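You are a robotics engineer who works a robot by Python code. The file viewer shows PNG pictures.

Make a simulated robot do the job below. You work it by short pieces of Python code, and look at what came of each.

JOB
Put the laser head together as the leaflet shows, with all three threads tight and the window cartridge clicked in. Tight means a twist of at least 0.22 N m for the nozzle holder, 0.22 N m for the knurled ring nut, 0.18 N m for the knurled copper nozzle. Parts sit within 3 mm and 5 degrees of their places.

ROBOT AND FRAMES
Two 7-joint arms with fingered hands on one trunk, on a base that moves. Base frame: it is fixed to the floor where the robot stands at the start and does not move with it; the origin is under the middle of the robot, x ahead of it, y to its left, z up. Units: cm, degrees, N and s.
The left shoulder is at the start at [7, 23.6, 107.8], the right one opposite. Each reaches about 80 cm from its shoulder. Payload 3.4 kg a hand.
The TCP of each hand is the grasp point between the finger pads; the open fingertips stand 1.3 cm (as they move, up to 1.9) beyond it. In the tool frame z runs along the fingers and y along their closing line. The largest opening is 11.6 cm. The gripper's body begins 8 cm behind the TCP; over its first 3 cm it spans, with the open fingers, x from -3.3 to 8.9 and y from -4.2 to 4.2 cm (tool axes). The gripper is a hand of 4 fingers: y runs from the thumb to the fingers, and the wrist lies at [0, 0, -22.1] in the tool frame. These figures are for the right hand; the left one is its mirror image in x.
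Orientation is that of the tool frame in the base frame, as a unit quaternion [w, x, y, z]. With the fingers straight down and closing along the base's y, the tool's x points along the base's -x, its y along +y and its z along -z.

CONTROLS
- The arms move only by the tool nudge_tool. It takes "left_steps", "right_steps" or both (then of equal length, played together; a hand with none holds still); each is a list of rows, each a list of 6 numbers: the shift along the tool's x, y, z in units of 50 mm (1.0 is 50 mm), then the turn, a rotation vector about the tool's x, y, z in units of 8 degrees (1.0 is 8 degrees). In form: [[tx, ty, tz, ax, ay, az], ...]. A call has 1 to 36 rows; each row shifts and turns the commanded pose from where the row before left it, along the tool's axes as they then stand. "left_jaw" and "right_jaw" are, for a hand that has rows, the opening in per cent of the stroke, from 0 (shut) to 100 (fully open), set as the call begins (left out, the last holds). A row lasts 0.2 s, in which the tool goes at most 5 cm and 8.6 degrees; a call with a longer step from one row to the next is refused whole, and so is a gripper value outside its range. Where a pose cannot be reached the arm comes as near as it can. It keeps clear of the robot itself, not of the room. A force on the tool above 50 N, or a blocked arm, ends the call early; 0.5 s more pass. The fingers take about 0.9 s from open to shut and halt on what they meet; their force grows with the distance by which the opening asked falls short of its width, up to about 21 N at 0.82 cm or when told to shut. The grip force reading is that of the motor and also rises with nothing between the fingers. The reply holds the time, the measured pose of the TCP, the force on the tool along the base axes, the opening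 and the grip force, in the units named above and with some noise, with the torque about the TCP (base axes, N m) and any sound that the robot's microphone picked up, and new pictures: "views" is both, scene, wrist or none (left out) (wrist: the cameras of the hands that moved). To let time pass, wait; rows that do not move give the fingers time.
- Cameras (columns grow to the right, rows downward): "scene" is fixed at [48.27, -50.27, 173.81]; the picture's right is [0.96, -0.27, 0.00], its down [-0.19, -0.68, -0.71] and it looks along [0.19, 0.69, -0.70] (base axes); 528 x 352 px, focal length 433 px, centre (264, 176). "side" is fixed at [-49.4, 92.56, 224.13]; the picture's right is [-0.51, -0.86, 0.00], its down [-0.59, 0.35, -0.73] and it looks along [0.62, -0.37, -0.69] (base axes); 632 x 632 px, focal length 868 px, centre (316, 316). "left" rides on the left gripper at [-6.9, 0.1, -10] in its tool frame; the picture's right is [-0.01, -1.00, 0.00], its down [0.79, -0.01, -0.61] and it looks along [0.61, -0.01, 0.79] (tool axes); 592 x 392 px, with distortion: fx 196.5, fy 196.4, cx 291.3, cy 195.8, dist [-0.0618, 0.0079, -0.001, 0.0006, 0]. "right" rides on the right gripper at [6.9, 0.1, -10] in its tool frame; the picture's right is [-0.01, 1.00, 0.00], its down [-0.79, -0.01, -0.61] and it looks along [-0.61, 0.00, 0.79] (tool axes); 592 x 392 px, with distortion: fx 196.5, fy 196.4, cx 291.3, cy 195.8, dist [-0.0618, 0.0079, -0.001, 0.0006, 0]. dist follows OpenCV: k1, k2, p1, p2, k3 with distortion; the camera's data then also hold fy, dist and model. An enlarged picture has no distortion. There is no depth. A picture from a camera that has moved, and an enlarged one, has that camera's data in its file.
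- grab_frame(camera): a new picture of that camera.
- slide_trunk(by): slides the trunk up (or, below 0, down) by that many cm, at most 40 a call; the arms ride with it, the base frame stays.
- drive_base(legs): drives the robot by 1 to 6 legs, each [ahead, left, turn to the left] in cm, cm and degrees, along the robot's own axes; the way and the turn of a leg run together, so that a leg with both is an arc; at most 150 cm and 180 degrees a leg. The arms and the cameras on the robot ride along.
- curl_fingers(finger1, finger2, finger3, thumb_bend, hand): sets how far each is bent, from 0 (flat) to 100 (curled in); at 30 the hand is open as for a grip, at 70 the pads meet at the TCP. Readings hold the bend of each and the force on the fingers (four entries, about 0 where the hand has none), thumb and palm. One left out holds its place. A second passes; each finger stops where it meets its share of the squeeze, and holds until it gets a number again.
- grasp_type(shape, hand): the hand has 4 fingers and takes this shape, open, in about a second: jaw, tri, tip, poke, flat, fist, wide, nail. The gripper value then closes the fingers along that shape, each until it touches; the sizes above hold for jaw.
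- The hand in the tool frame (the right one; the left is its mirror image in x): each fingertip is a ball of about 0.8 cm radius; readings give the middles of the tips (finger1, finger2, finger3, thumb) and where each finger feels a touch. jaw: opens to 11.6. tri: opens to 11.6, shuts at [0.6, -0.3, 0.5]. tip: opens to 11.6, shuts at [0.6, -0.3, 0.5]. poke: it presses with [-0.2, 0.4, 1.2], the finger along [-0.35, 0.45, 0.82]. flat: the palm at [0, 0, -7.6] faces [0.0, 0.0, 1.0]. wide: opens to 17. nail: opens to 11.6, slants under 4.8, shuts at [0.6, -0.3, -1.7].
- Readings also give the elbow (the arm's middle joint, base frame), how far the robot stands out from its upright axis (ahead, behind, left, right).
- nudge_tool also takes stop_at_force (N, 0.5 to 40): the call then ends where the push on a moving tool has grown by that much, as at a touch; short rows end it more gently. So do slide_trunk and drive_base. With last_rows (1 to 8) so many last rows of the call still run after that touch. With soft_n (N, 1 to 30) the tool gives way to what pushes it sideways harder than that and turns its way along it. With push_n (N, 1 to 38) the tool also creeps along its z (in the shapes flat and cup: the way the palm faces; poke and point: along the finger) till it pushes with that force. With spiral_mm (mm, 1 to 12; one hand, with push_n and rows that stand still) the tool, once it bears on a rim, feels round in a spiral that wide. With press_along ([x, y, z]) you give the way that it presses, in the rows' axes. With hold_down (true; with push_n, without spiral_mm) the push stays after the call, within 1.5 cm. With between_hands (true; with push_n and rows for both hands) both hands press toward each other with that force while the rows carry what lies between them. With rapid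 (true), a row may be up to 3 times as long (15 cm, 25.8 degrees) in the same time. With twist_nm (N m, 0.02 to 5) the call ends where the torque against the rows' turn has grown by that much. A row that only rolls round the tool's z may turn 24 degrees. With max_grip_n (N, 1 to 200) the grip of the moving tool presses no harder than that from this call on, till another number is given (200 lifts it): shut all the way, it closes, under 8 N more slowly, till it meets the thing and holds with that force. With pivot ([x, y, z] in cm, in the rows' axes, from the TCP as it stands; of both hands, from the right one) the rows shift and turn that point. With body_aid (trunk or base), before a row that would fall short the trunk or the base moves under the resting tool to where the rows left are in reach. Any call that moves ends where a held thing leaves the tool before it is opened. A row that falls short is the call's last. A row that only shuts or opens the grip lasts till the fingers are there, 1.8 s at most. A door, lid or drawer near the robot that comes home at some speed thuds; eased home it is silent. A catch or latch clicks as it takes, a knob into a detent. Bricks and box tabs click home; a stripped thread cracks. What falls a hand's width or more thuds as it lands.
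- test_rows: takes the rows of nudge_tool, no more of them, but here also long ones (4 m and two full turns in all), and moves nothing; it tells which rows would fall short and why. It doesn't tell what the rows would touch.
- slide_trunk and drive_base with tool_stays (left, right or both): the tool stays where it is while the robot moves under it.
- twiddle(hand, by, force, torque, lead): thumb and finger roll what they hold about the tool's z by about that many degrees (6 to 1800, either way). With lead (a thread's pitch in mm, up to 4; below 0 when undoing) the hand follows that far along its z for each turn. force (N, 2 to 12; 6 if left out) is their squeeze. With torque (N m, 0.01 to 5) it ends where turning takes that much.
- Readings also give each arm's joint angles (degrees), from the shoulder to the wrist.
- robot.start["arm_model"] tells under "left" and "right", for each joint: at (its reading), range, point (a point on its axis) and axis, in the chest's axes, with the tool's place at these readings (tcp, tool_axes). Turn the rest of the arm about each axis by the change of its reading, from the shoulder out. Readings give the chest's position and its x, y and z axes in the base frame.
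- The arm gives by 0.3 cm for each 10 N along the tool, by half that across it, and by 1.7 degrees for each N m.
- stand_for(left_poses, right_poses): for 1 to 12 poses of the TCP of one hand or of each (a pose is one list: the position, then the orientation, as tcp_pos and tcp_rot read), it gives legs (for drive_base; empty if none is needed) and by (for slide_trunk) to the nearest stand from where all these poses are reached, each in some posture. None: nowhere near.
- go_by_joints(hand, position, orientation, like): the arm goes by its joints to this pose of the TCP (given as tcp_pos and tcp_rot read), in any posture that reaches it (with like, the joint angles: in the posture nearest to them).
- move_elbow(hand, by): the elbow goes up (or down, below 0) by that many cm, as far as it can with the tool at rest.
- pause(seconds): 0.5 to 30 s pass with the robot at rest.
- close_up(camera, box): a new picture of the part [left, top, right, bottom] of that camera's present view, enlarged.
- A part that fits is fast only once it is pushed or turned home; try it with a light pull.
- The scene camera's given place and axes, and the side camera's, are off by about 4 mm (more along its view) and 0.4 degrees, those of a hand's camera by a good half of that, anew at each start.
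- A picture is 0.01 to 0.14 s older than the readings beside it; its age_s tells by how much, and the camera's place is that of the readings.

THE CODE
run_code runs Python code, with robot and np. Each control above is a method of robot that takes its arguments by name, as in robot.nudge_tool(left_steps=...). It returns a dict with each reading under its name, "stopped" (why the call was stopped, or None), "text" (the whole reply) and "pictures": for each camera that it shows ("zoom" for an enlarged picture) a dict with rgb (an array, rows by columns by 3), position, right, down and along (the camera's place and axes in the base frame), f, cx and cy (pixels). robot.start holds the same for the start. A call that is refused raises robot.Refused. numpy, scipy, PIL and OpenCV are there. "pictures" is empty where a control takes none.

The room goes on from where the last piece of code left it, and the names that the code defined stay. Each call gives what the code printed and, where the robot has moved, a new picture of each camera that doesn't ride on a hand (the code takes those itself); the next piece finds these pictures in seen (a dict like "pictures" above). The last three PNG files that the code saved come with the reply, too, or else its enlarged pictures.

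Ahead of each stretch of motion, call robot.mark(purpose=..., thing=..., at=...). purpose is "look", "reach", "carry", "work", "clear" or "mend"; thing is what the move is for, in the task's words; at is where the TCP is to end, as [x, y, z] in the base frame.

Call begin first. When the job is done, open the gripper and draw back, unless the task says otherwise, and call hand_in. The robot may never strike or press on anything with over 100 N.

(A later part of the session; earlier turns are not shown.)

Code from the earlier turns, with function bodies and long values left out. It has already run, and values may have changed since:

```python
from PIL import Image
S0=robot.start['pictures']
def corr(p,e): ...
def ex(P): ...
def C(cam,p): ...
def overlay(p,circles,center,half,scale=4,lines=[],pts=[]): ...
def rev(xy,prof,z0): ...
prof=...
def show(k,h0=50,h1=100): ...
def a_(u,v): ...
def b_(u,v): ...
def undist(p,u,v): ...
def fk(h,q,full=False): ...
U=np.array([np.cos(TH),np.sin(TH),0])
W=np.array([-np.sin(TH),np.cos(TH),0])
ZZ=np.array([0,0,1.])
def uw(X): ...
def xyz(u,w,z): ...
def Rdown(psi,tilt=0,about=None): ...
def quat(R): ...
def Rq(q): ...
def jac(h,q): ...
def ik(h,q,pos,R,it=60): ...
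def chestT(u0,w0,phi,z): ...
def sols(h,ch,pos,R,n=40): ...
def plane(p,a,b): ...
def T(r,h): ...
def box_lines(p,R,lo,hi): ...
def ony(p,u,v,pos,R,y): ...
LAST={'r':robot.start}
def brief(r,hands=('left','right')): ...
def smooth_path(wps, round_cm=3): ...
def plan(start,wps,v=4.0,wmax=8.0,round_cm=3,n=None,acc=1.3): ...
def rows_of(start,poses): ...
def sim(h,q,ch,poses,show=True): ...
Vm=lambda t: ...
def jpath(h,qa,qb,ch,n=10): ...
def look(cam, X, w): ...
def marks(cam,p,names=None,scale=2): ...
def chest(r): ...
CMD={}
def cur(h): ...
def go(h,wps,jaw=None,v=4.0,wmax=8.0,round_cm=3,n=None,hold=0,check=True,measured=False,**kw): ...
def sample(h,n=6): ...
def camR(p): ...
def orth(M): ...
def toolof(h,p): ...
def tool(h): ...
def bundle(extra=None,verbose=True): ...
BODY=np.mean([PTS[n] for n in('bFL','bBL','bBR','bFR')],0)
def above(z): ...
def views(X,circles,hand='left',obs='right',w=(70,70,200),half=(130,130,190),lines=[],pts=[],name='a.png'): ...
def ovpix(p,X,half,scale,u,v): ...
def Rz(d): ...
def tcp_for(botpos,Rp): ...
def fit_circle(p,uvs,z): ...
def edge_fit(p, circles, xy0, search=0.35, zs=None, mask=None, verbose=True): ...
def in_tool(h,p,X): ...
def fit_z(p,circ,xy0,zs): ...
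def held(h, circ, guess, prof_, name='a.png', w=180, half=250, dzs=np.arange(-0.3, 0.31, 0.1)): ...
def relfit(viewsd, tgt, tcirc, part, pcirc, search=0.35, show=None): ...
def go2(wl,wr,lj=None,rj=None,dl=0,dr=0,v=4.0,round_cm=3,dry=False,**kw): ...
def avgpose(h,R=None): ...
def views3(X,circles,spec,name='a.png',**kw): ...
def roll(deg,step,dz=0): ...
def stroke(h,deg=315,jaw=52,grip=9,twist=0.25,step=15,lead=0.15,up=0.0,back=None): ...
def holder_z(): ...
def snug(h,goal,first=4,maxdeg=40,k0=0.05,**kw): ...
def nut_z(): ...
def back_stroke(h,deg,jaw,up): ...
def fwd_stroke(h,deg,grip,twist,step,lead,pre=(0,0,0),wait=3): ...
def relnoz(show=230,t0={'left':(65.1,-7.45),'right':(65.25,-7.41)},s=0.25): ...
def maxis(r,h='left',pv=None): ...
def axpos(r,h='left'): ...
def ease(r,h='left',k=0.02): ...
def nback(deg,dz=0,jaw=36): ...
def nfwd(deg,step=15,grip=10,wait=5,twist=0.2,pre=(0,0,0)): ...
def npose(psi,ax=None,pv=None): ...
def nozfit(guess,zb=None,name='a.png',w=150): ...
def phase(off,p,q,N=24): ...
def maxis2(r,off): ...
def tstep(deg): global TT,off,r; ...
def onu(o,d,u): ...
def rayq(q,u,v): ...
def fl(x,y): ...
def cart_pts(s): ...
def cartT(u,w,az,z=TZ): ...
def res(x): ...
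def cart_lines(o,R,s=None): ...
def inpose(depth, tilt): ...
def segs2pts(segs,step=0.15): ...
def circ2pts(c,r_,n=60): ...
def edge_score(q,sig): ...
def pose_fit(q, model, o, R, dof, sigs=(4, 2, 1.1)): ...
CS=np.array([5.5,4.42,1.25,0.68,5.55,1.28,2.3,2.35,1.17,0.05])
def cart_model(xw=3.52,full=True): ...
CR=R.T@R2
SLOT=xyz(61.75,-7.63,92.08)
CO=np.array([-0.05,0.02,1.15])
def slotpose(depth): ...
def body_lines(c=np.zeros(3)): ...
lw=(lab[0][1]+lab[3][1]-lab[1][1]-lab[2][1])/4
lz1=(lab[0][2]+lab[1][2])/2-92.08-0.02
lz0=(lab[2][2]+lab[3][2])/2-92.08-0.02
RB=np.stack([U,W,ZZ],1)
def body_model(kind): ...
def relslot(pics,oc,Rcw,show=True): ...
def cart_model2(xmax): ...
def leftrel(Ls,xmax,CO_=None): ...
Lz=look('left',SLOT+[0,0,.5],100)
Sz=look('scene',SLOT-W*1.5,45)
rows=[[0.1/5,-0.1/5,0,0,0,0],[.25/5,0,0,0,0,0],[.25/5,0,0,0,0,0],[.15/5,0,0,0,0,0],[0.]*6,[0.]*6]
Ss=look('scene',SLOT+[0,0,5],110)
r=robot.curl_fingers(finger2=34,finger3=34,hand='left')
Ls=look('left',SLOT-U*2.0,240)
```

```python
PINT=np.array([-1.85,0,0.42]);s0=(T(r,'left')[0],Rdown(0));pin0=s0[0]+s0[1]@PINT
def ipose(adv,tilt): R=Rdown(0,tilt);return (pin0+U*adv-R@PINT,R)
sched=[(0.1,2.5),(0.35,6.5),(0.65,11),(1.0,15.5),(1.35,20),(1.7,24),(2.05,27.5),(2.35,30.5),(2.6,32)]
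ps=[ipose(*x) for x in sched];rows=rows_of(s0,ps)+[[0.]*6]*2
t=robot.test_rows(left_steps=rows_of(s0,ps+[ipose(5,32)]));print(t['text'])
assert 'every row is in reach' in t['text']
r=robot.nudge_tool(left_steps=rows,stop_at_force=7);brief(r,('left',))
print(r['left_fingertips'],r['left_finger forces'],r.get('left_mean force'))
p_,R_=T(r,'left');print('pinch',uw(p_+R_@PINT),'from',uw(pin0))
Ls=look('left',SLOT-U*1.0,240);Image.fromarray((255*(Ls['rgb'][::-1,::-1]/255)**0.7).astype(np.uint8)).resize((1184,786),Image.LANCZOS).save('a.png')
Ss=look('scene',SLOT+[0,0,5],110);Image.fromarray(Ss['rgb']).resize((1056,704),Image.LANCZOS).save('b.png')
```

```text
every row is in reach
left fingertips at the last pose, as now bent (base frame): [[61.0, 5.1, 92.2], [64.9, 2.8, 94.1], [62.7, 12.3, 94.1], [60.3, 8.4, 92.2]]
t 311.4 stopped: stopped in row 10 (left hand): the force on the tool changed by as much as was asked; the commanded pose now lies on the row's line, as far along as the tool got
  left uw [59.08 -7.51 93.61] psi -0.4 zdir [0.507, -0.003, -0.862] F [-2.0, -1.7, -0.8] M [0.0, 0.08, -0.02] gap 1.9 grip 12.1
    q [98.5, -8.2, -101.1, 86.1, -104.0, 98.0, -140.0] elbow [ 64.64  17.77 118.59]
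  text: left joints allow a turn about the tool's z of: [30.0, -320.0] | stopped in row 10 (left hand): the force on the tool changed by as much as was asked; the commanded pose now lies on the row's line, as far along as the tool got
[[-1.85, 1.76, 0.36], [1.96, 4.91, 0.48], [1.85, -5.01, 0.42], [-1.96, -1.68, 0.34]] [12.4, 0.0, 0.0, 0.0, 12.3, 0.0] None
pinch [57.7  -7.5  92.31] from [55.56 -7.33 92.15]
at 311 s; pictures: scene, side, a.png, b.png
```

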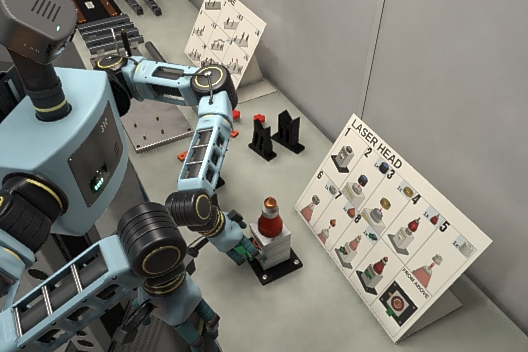

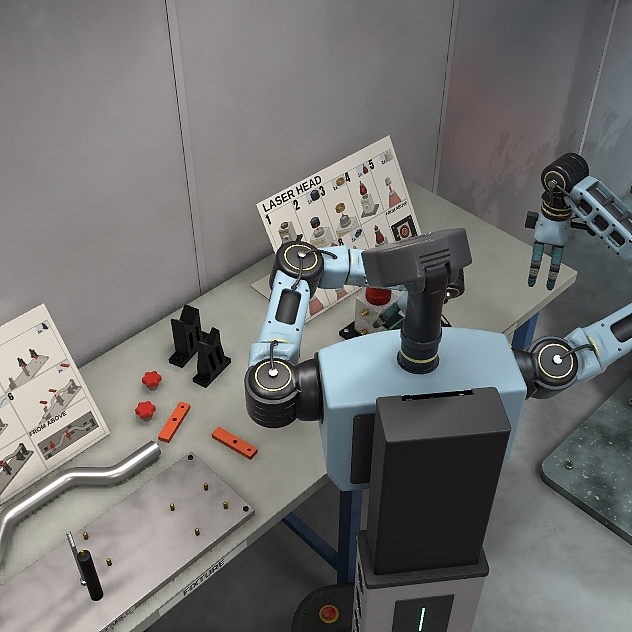

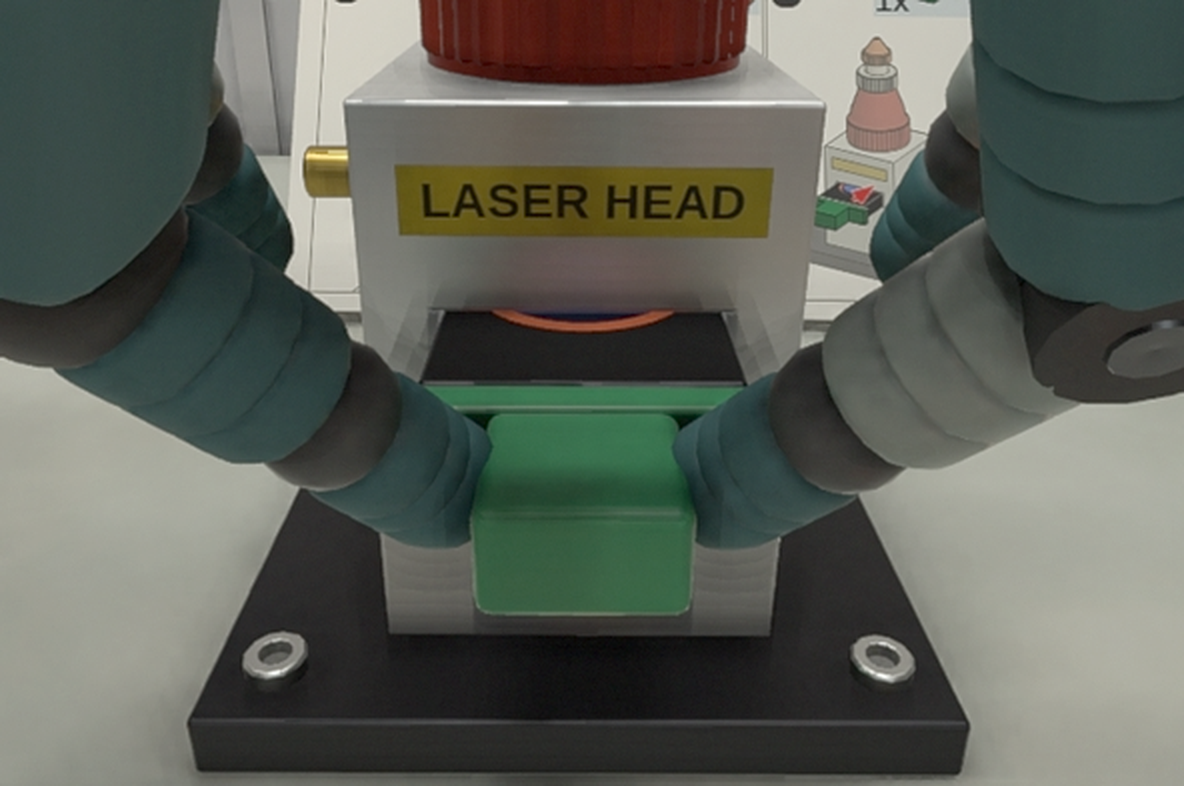

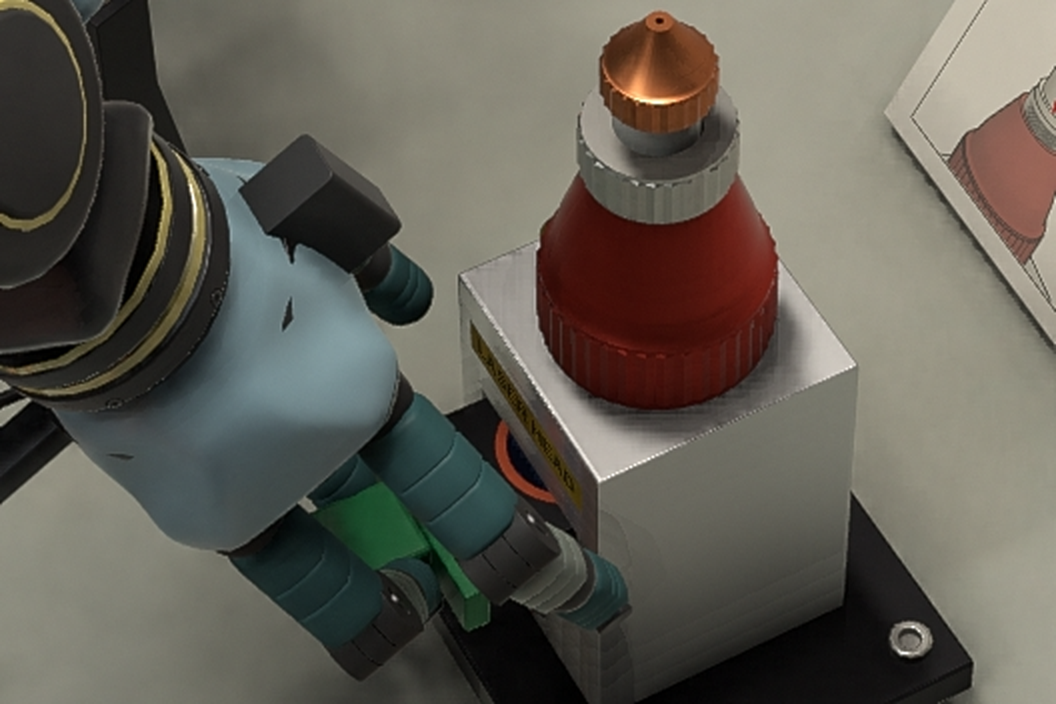

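```python
def tab_model(xmax):
    L,b,h,tf,Wf,hf,Lt,Wt,ht,zt=CS;xe=-tf-Lt
    s=[((xe,-.9,zt),(xe,.9,zt)),((xe+.05,-.9,ht-.03),(xe+.05,.9,ht-.03)),((0,-2,hf),(0,2,hf)),((-tf,-1.8,hf-.03),(-tf,1.8,hf-.03))]+[((xe+.1,y,.2),(xe+.1,y,ht-.15)) for y in(Wt/2,-Wt/2)]*2
    if xmax>.4: s+=[((.1,y,h),(xmax,y,h)) for y in(b/2,-b/2)]
    P1,T1=segs2pts(s,.08);P2,T2=circ2pts((3.48,0,1.26),1.75,150);k=P2[:,0]<xmax
    return np.vstack([P1,P2[k]]),np.vstack([T1,T2[k]])
def body_model2():
    s=[((0,-3.3,4.04),(0,3.3,4.04)),((0,-lw,lz0),(0,lw,lz0)),((0,-lw,lz1),(0,lw,lz1)),((0,-2.3,.8),(0,2.3,.8)),((0,-3.2,-5.61),(0,3.2,-5.61))]+[((0,y,lz0),(0,y,lz1)) for y in(lw,-lw)]*3+[((0,y,.8),(0,y,3.9)) for y in(3.46,-3.46)]
    return segs2pts(s,.1)
def seatfit(Ls,depth0):
    q=C('left',Ls);P,R=toolof('left',Ls)
    ob,Rb_,sb=pose_fit(q,body_model2(),SLOT+W*((P-SLOT)@W),RB,(0,1,2),sigs=(4,2,1.1))
    best=None
    for d0 in(depth0-.3,depth0,depth0+.3):
        oc=ob+U*(d0-5.5)-ZZ*.625;c=pose_fit(q,tab_model(5.5-d0-.1),oc,RB,(0,1,4),sigs=(2,1.1))
        if best is None or c[2]>best[2]: best=c
    oc,Rc_,s=best;pin=P+R@PINT
    print('depth %.2f'%(5.5+(oc-ob)@U),'side %.2f'%((oc-ob)@W),'pitch %.1f'%np.degrees(np.arcsin(Rc_[2,0])),'pinch in cartridge',Rc_.T@(pin-oc),'pinch-slot',uw(pin-ob),'scores %.1f %.1f'%(s,sb))
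    return overlay(q,[],ob-U*1.,170,2.9,lines=cart_lines(oc,Rc_)+body_lines(ob-SLOT),pts=[P+R@np.array(t_) for t_ in LAST['r']['left_fingertips']])[::-1,::-1].copy()
Image.fromarray(seatfit(Ls,3.3)).save('a.png')
print(r['text'])
```

```text
depth 3.30 side -0.00 pitch -0.1 pinch in cartridge [-1.64  0.03  0.81] pinch-slot [-3.84  0.02  0.19] scores 12.0 12.3
clock: 311.4
left_tcp_pos: [59.22, 6.34, 93.61]
left_tcp_rot: [-0.03, 0.959, 0.109, 0.261]
left_ft_force: [-2.0, -1.7, -0.8]
left_moment: [0.0, 0.08, -0.02]
left_finger_gap: 1.9
left_grip_force: 12.1
left_shape: fingers
left_bend: [64.0, 42.0, 41.0, 63.0]
left_finger forces: [12.4, 0.0, 0.0, 0.0, 12.3, 0.0]
left_fingertips: [[-1.85, 1.76, 0.36], [1.96, 4.91, 0.48], [1.85, -5.01, 0.42], [-1.96, -1.68, 0.34]]
left_touch: [[-1.86, 1.23, 0.4], -, -, [-1.86, -1.2, 0.46]]
left_joint angles: [98.5, -8.2, -101.1, 86.1, -104.0, 98.0, -140.0]
left_elbow: [58.79, 32.22, 118.59]
right_tcp_pos: [43.27, -17.32, 110.15]
right_tcp_rot: [-0.001, -0.369, 0.929, 0.0]
right_ft_force: [0.4, 1.0, -0.7]
right_moment: [-0.03, 0.0, 0.0]
right_finger_gap: 8.56
right_grip_force: 0.1
right_shape: jaw
right_bend: [40.0, 40.0, 40.0, 41.0]
right_finger forces: [0.0, 0.0, 0.0, 0.1, 0.0, 0.1]
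right_fingertips: [[1.94, 5.03, 0.51], [-1.87, 5.09, 0.46], [-1.85, -5.11, 0.49], [1.76, -5.1, 0.39]]
right_joint angles: [120.0, 75.0, -91.5, 109.9, -72.7, 112.9, 61.1]
right_elbow: [15.64, -21.14, 119.81]
left joints allow a turn about the tool's z of: [30.0, -320.0]
trunk travel left (down, up): [-65.7, 28.3]
robot x, y, heading: [21.47, 30.42, -23.9]
stands out: [50.0, 26.3, 29.3, 56.0]
chest position: [21.47, 29.89, 115.0]
chest axes: [[0.9148, -0.4039, -0.0021], [0.4039, 0.9148, 0.0022], [0.001, -0.0029, 1.0]]
stopped in row 10 (left hand): the force on the tool changed by as much as was asked; the commanded pose now lies on the row's line, as far along as the tool got
at 311 s; pictures: a.png
```

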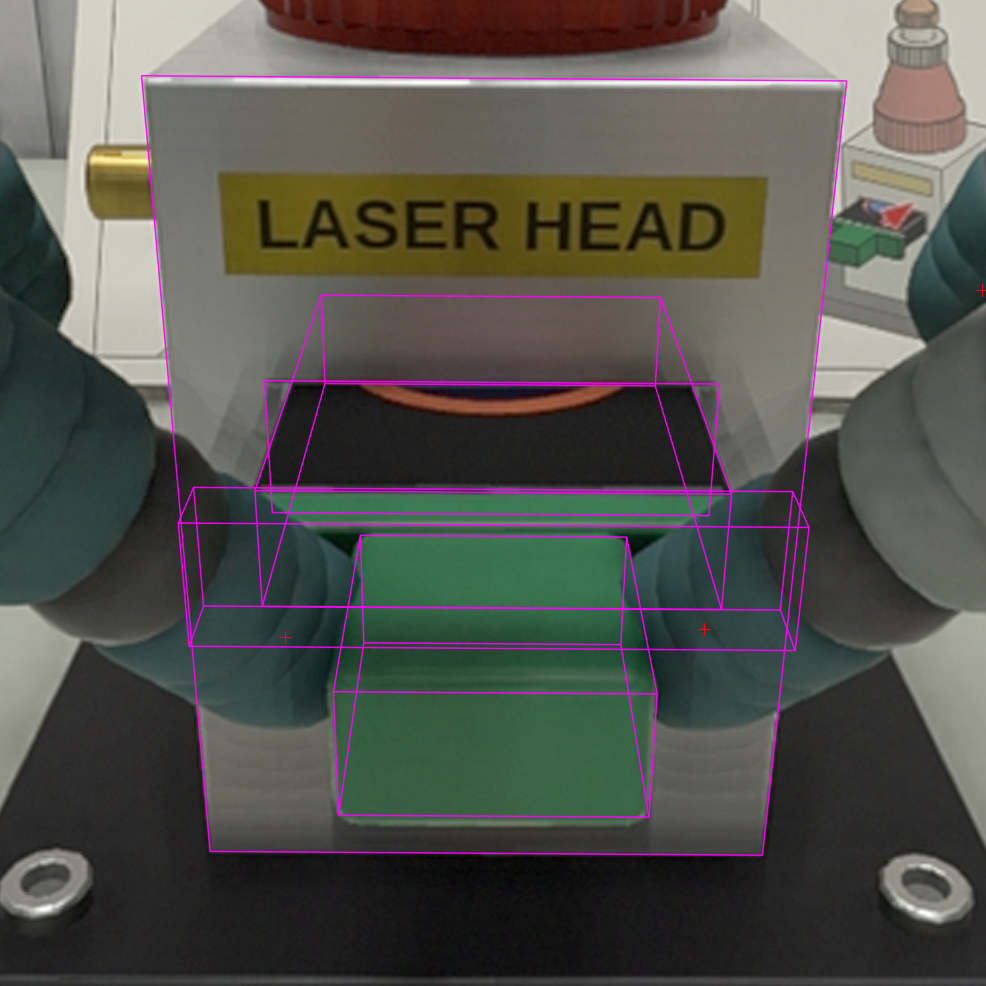

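```python
p_,R_=T(r,'left');Rt=Rdown(0,30.5)
def wrow(du,dw=0,dz=0): d=Rt.T@(U*du+W*dw+ZZ*dz)/5;return [float(d[0]),float(d[1]),float(d[2]),0,0,0]
rows=[wrow(.2,-.03,-.08)]+[wrow(.3)]*7+[wrow(.2)]*3
r=robot.nudge_tool(left_steps=rows,stop_at_force=15);brief(r,('left',))
print(r['left_fingertips'],r['left_finger forces'],r.get('left_touch'))
p_,R_=T(r,'left');pin=p_+R_@PINT;print('pinch',uw(pin))
Ls=look('left',SLOT-U*1.0,240);Image.fromarray(seatfit(Ls,min(5.3,3.3+(pin@U-57.7)))).save('a.png')
Ss=look('scene',SLOT+[0,0,1],70);Image.fromarray(Ss['rgb']).resize((1056,704),Image.LANCZOS).save('b.png')
```

```text
t 314.0 stopped: None
  left uw [61.56 -7.54 93.41] psi -0.5 zdir [0.501, -0.003, -0.865] F [-10.0, -2.6, -1.3] M [0.01, 0.14, 0.0] gap 1.9 grip 13.1
    q [98.7, -5.1, -101.9, 85.6, -104.6, 96.1, -143.3] elbow [ 66.09  18.55 118.33]
  text: left joints allow a turn about the tool's z of: [30.0, -320.0] | heard: snap
[[-1.85, 1.76, 0.36], [1.96, 4.91, 0.48], [1.85, -5.01, 0.42], [-1.96, -1.68, 0.34]] [12.8, 0.0, 0.1, 0.0, 12.8, 0.1] [[-1.89, 1.22, 0.4], None, None, [-1.88, -1.18, 0.55]]
pinch [60.17 -7.52 92.12]
depth 5.58 side -0.04 pitch -0.8 pinch in cartridge [-1.49  0.02  0.81] pinch-slot [-1.4  -0.02  0.21] scores 11.4 11.6
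at 314 s; pictures: scene, side, a.png, b.png
```

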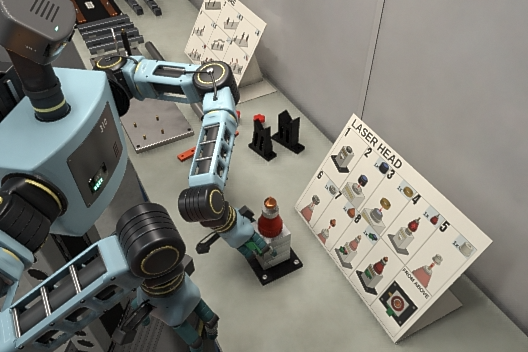

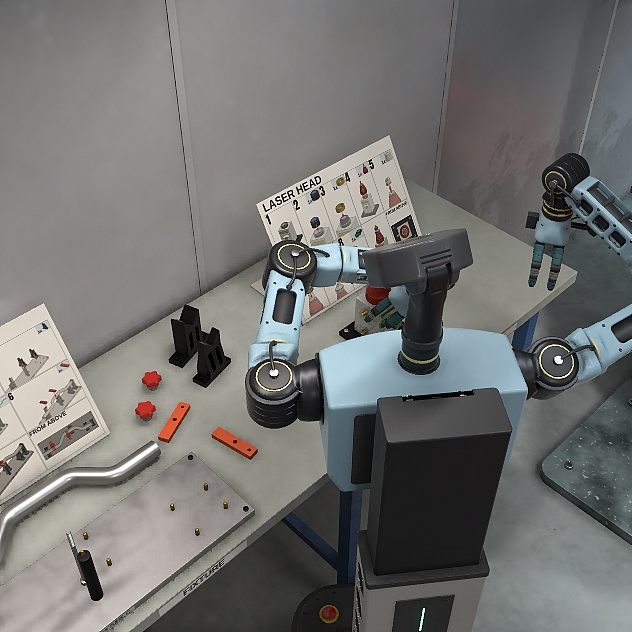

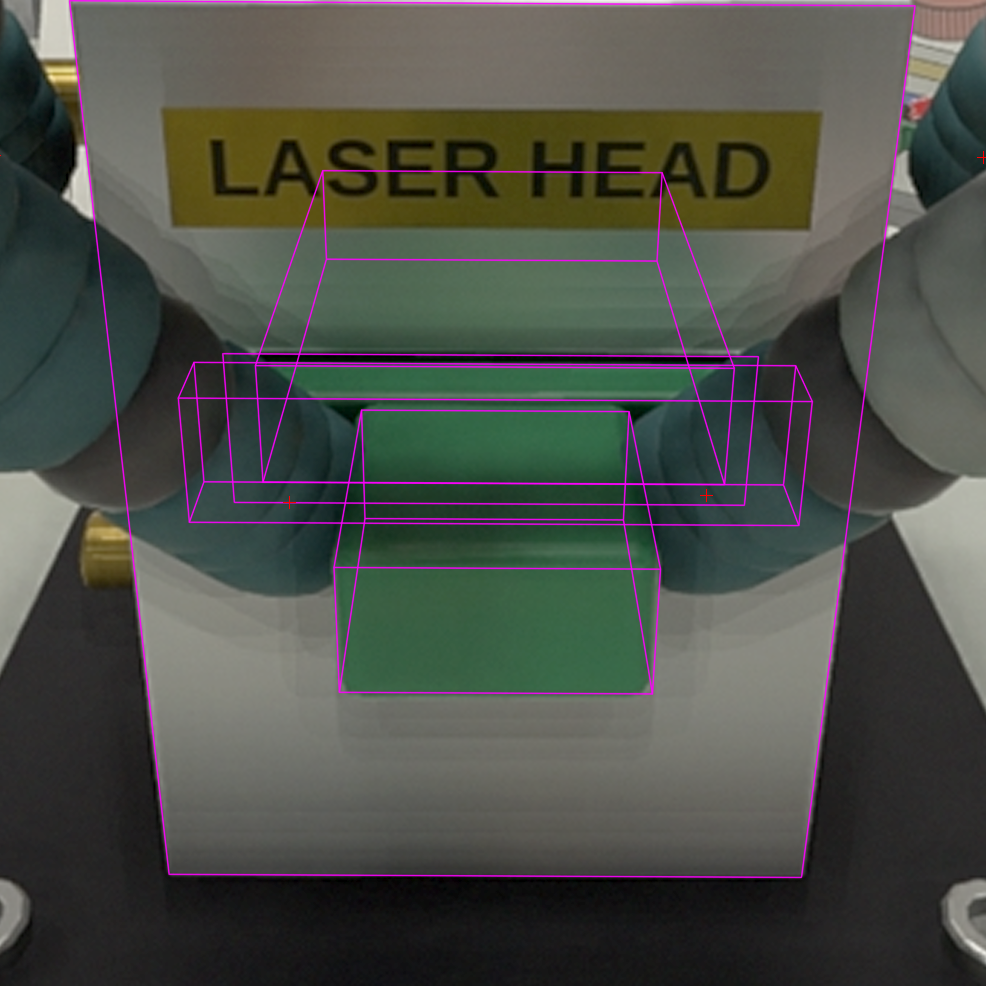

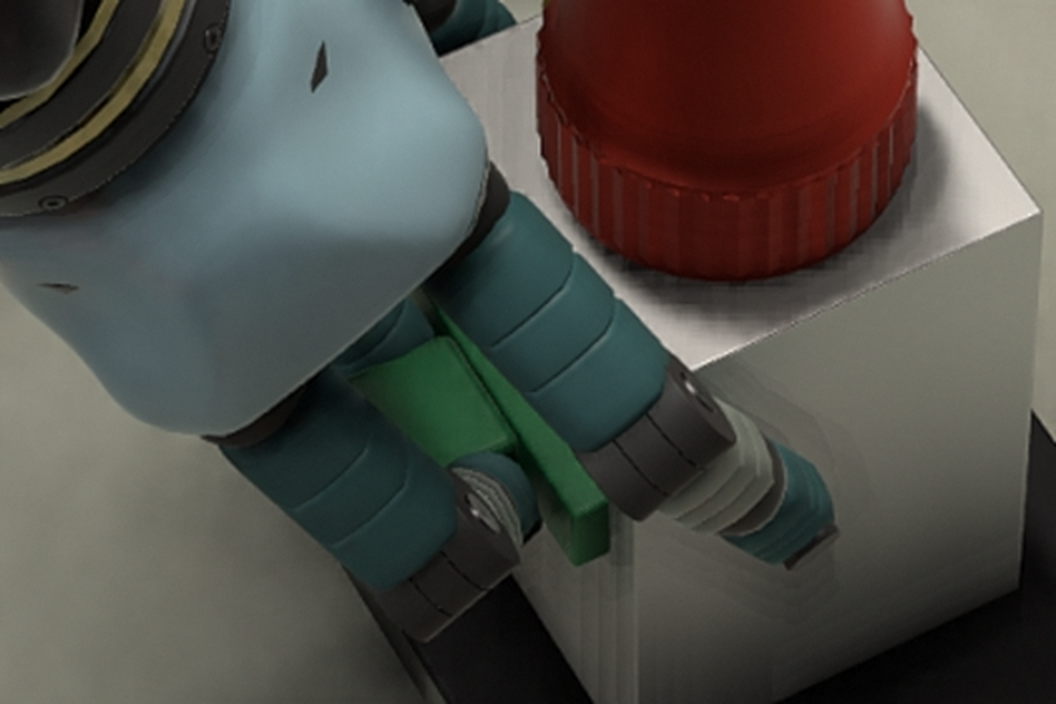

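```python
rows=[wrow(-.3),wrow(-.25),wrow(-.15),wrow(-.1),[0.]*6,[0.]*6,[0.]*6]
r=robot.nudge_tool(left_steps=rows,stop_at_force=14);brief(r,('left',))
print('mean force',uw(r['left_mean force']) if r.get('left_mean force') else None,r['left_finger forces'])
p_,R_=T(r,'left');pin=p_+R_@PINT;print('pinch',uw(pin))
Ls=look('left',SLOT-U*1.0,240);Image.fromarray(seatfit(Ls,5.3)).save('a.png')
Ss2=look('scene',SLOT+[0,0,1],70);Image.fromarray(Ss2['rgb']).resize((1056,704),Image.LANCZOS).save('b.png')
```

```text
t 315.5 stopped: None
  left uw [61.49 -7.51 93.49] psi -0.2 zdir [0.509, -0.002, -0.861] F [3.6, 1.8, -0.9] M [0.01, -0.06, 0.04] gap 1.91 grip 11.5
    q [98.8, -5.9, -102.0, 85.6, -104.6, 96.7, -142.4] elbow [ 65.55  18.61 118.3 ]
  text: left joints allow a turn about the tool's z of: [30.0, -320.0]
mean force [ 3.52  0.36 -1.15] [11.3, 0.0, 0.0, 0.0, 11.9, 0.0]
pinch [60.11 -7.5  92.19]
depth 5.57 side -0.03 pitch -0.9 pinch in cartridge [-1.65  0.01  0.78] pinch-slot [-1.56 -0.01  0.18] scores 11.7 11.8
at 316 s; pictures: scene, side, a.png, b.png
```

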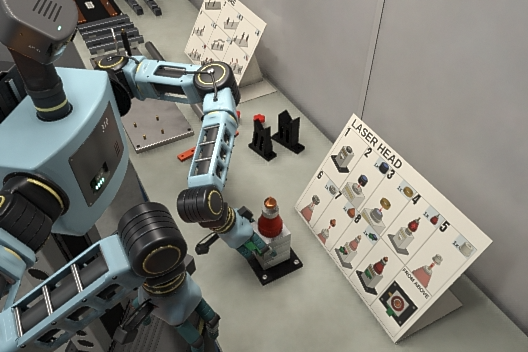

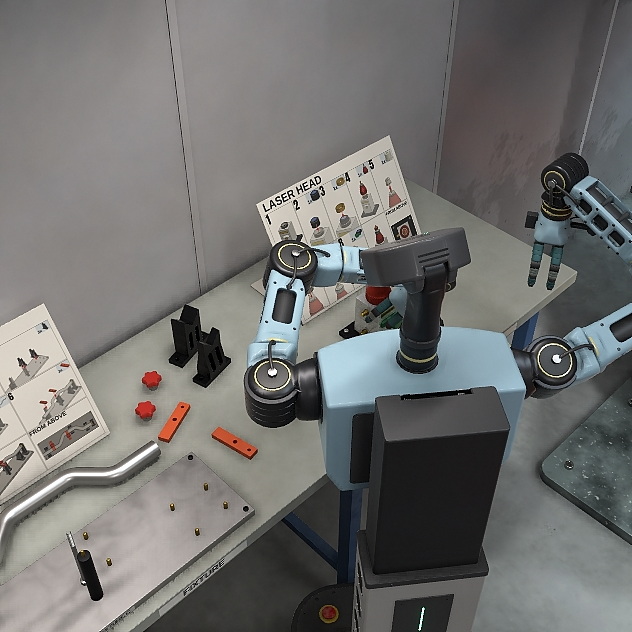

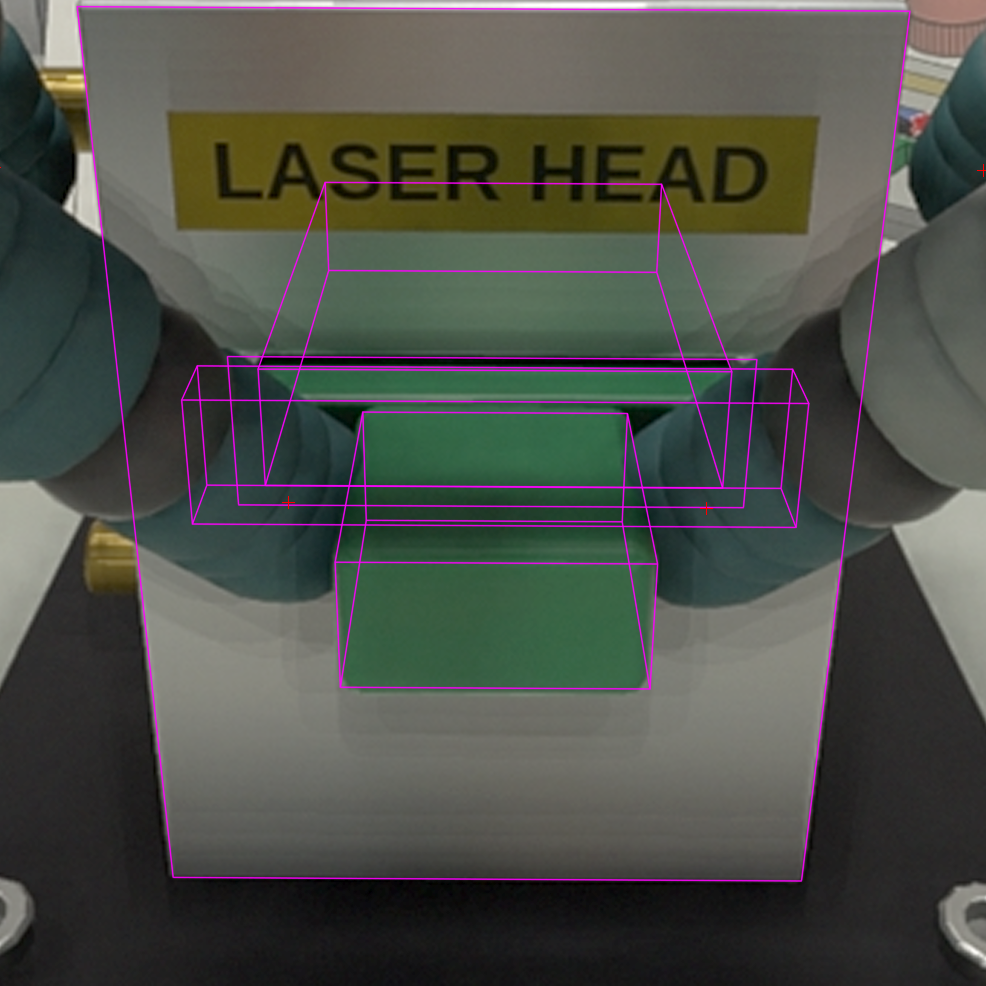

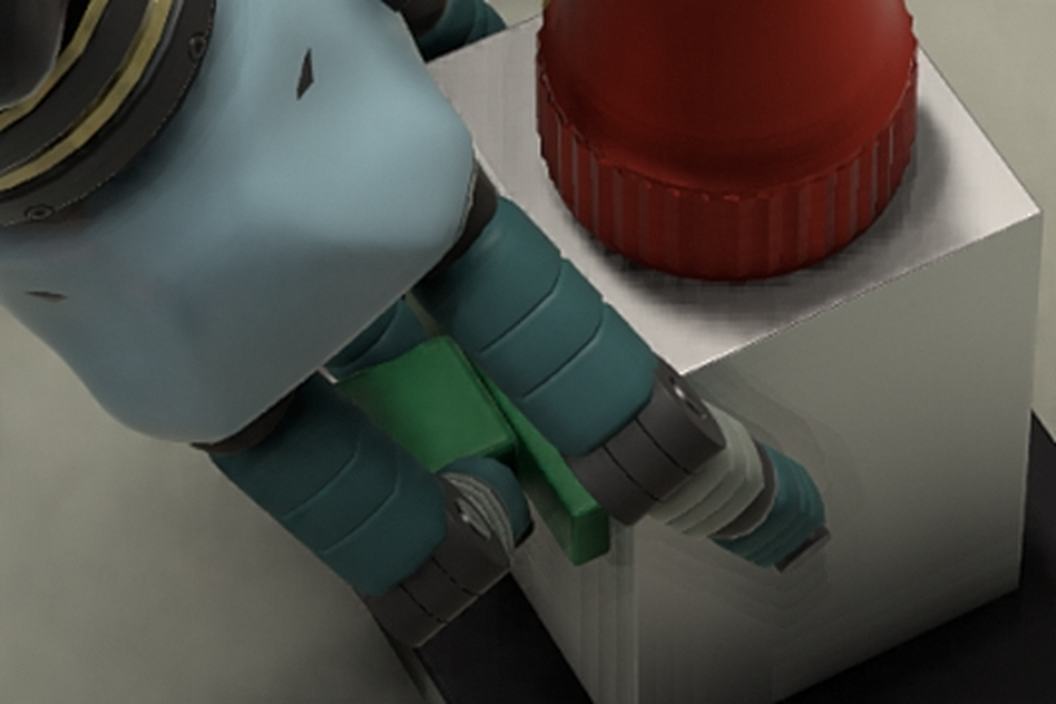

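```python
endp=xyz(47.5,-6,105)
robot.mark(purpose='clear',thing='window cartridge',at=[float(x) for x in endp])
r=robot.curl_fingers(finger1=42,thumb_bend=42,hand='left');brief(r,('left',));print(r['left_fingertips'],r['left_finger forces'])
assert max(r['left_finger forces'])<0.6
CMD.pop('left',None);p_,R_=T(r,'left')
r=go('left',[(p_-U*4.5+ZZ*0.5,Rdown(0,30)),(endp,Rdown(0,15))],v=3.0,round_cm=2.5)
A=xyz(64,-7.6,97)
F1=look('scene',A,130);Image.fromarray(F1['rgb']).resize((1056,704),Image.LANCZOS).save('a.png')
F2=look('left',xyz(62,-7.6,96),300);Image.fromarray(F2['rgb'][::-1,::-1]).resize((1184,786),Image.LANCZOS).save('b.png')
F3=look('right',A,170);Image.fromarray(F3['rgb'][::-1,::-1]).resize((1184,786),Image.LANCZOS).save('c.png')
```

```text
t 316.9 stopped: None
  left uw [61.25 -7.55 93.46] psi -0.4 zdir [0.507, -0.003, -0.862] F [-0.8, 1.2, 0.0] M [-0.02, 0.02, 0.01] gap 7.81 grip 0.1
    q [98.7, -5.9, -101.9, 85.6, -104.5, 96.5, -142.4] elbow [ 65.38  18.64 118.37]
[[-1.88, 4.5, 0.6], [1.95, 5.78, 0.51], [1.91, -5.63, 0.49], [-1.83, -4.79, 0.52]] [0.1, 0.0, 0.1, 0.1, 0.0, 0.1]
t 319.2 stopped: None
  left uw [ 47.39  -5.94 105.02] psi -0.2 zdir [0.257, -0.003, -0.966] F [-0.5, 0.3, 0.6] M [-0.01, 0.01, -0.01] gap 8.18 grip 0.1
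    q [113.0, -12.2, -87.9, 85.7, -78.1, 99.2, -135.6] elbow [ 61.76  17.73 126.17]
  text: left joints allow a turn about the tool's z of: [30.0, -250.0]
  rows 9 err [-0.11  0.06  0.02] [-0.11  0.06 -0.27]
at 319 s; pictures: scene, side, a.png, b.png, c.png
```

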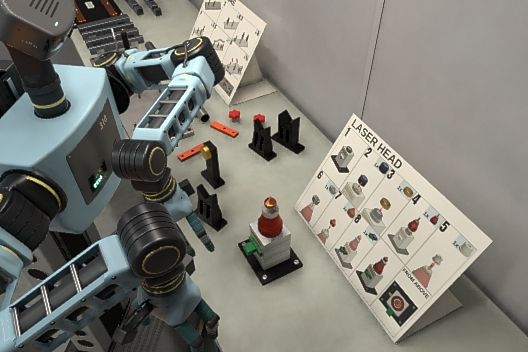

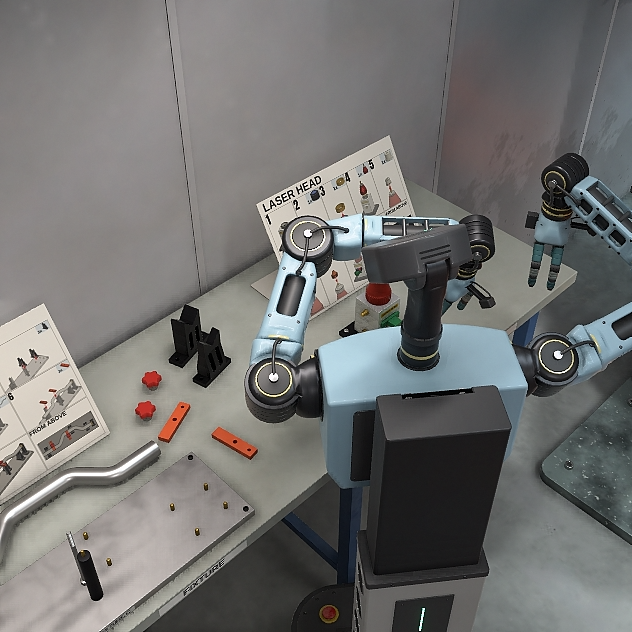

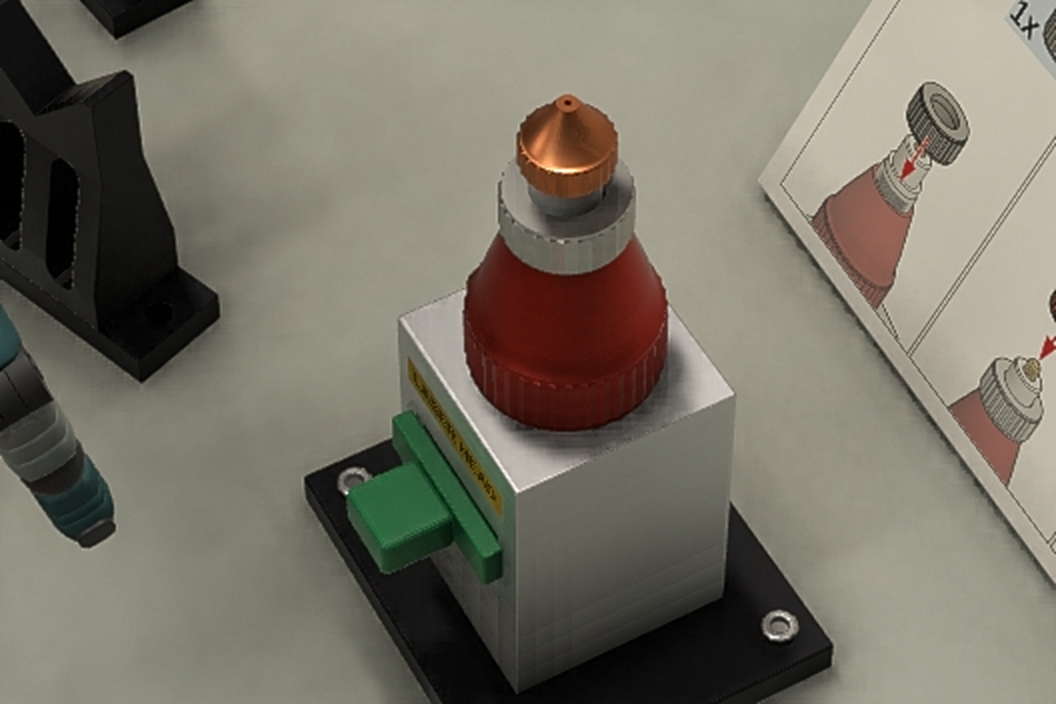

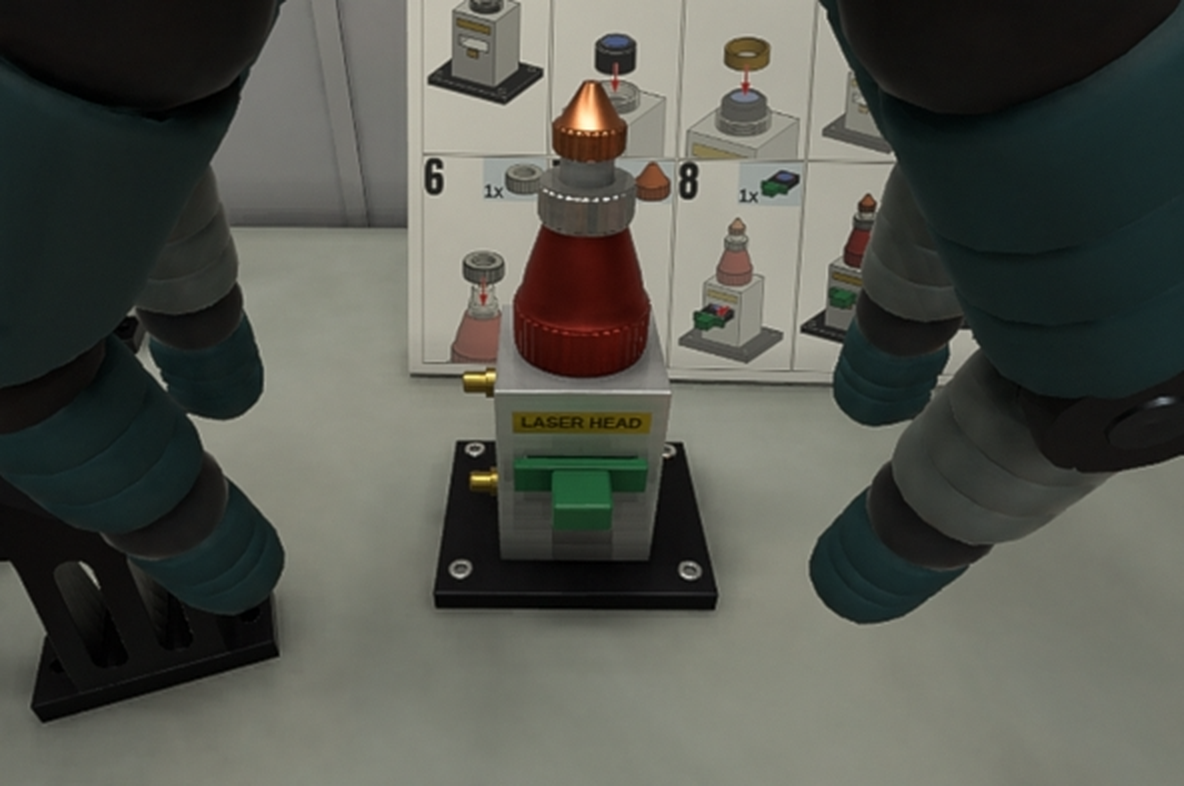

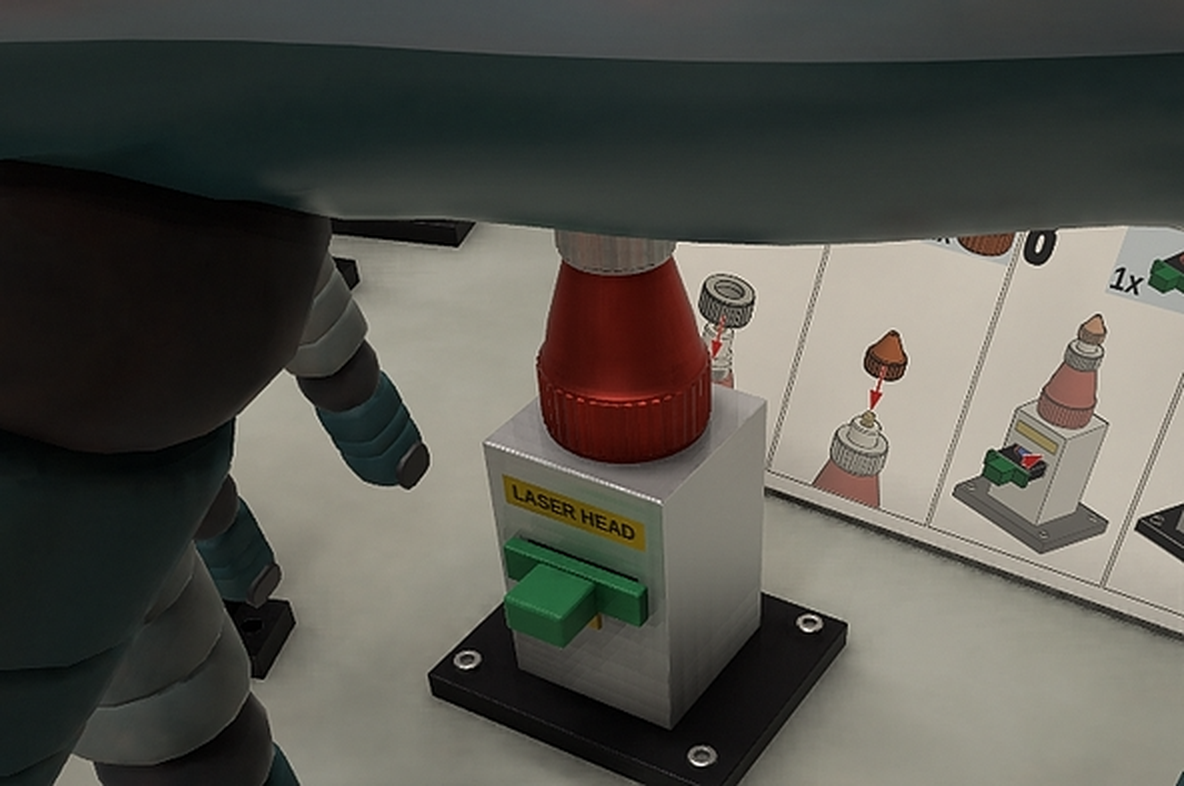

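```python
now={c:robot.grab_frame(camera=c)['pictures'][c]['rgb'] for c in('scene','side')}
Image.fromarray(np.hstack([S0['scene']['rgb'],now['scene']])).resize((1584,528),Image.LANCZOS).save('a.png')
Image.fromarray(np.hstack([S0['side']['rgb'],now['side']])).save('b.png')
Ff=look('scene',xyz(64.5,-7.6,99),110);q=C('scene',Ff);b=np.array([*BODY[:2],104.27])
oc=SLOT-ZZ*.625
im=overlay(q,rev(b,prof['nozzle'],104.27)+[(BODY[0],BODY[1],103.22,1.75),(BODY[0],BODY[1],101.92,1.85)],xyz(64,-7.6,98.5),175,2.8,lines=cart_lines(oc,RB)[12:])
Image.fromarray(im).save('c.png')
```

```text
at 319 s; pictures: a.png, b.png, c.png
```

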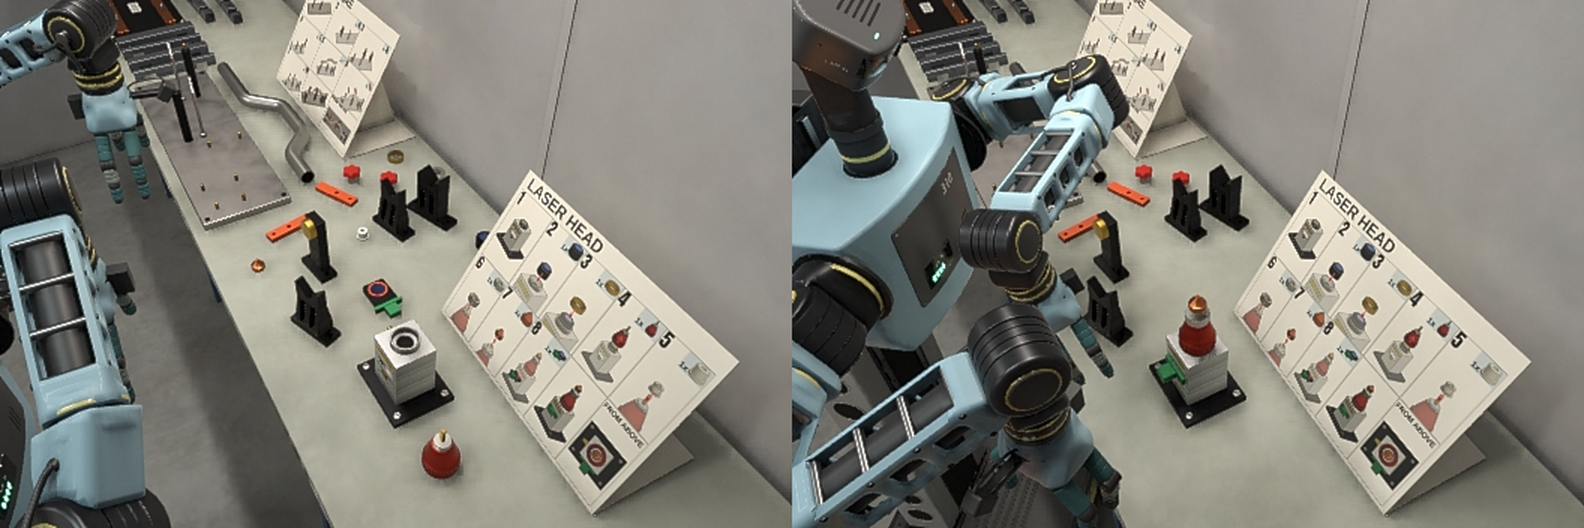

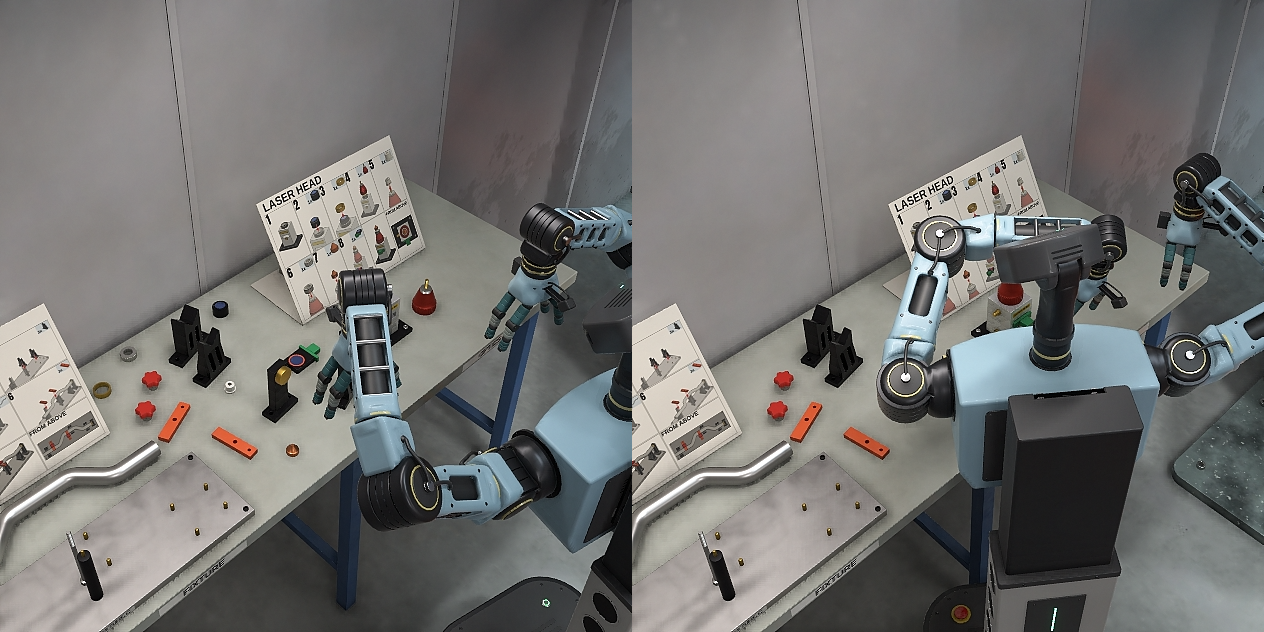

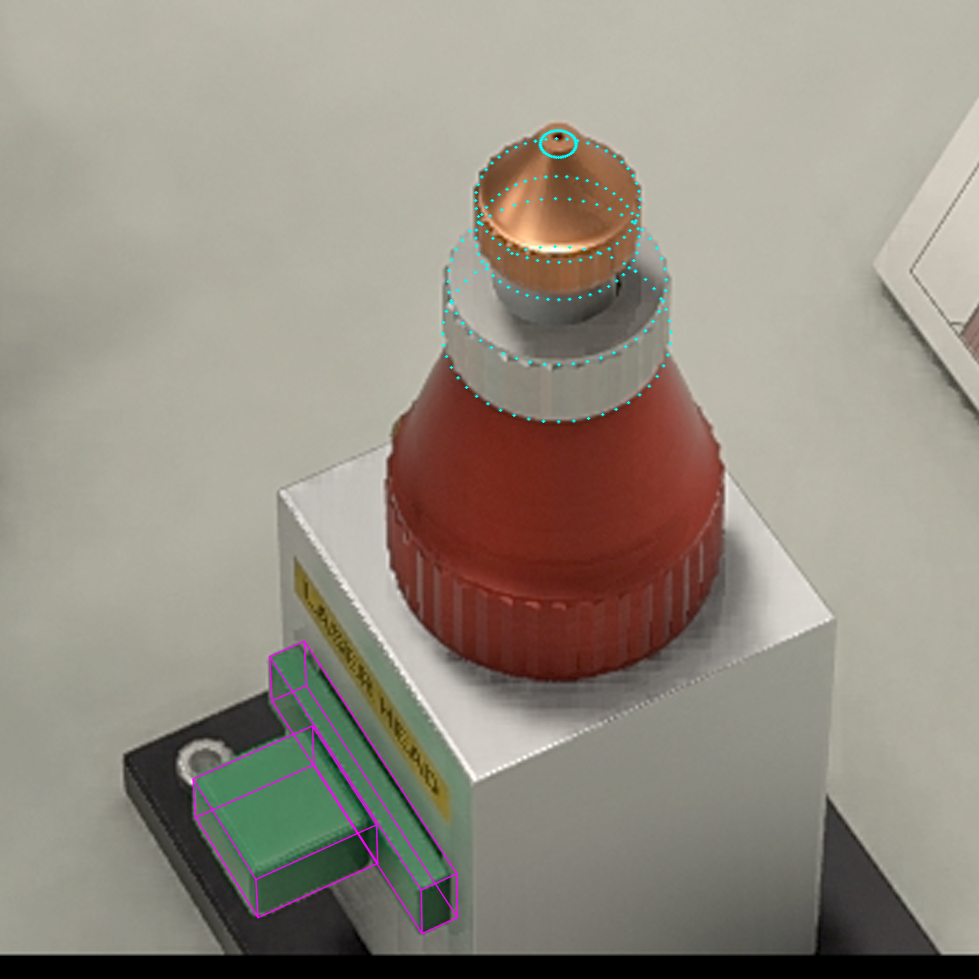

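```python
Fz=look('left',np.array([*BODY[:2],104.0]),100);Image.fromarray((255*(Fz['rgb'][::-1,::-1]/255)**0.8).astype(np.uint8)).resize((1184,786),Image.LANCZOS).save('a.png')
```

```text
at 319 s; pictures: a.png
```

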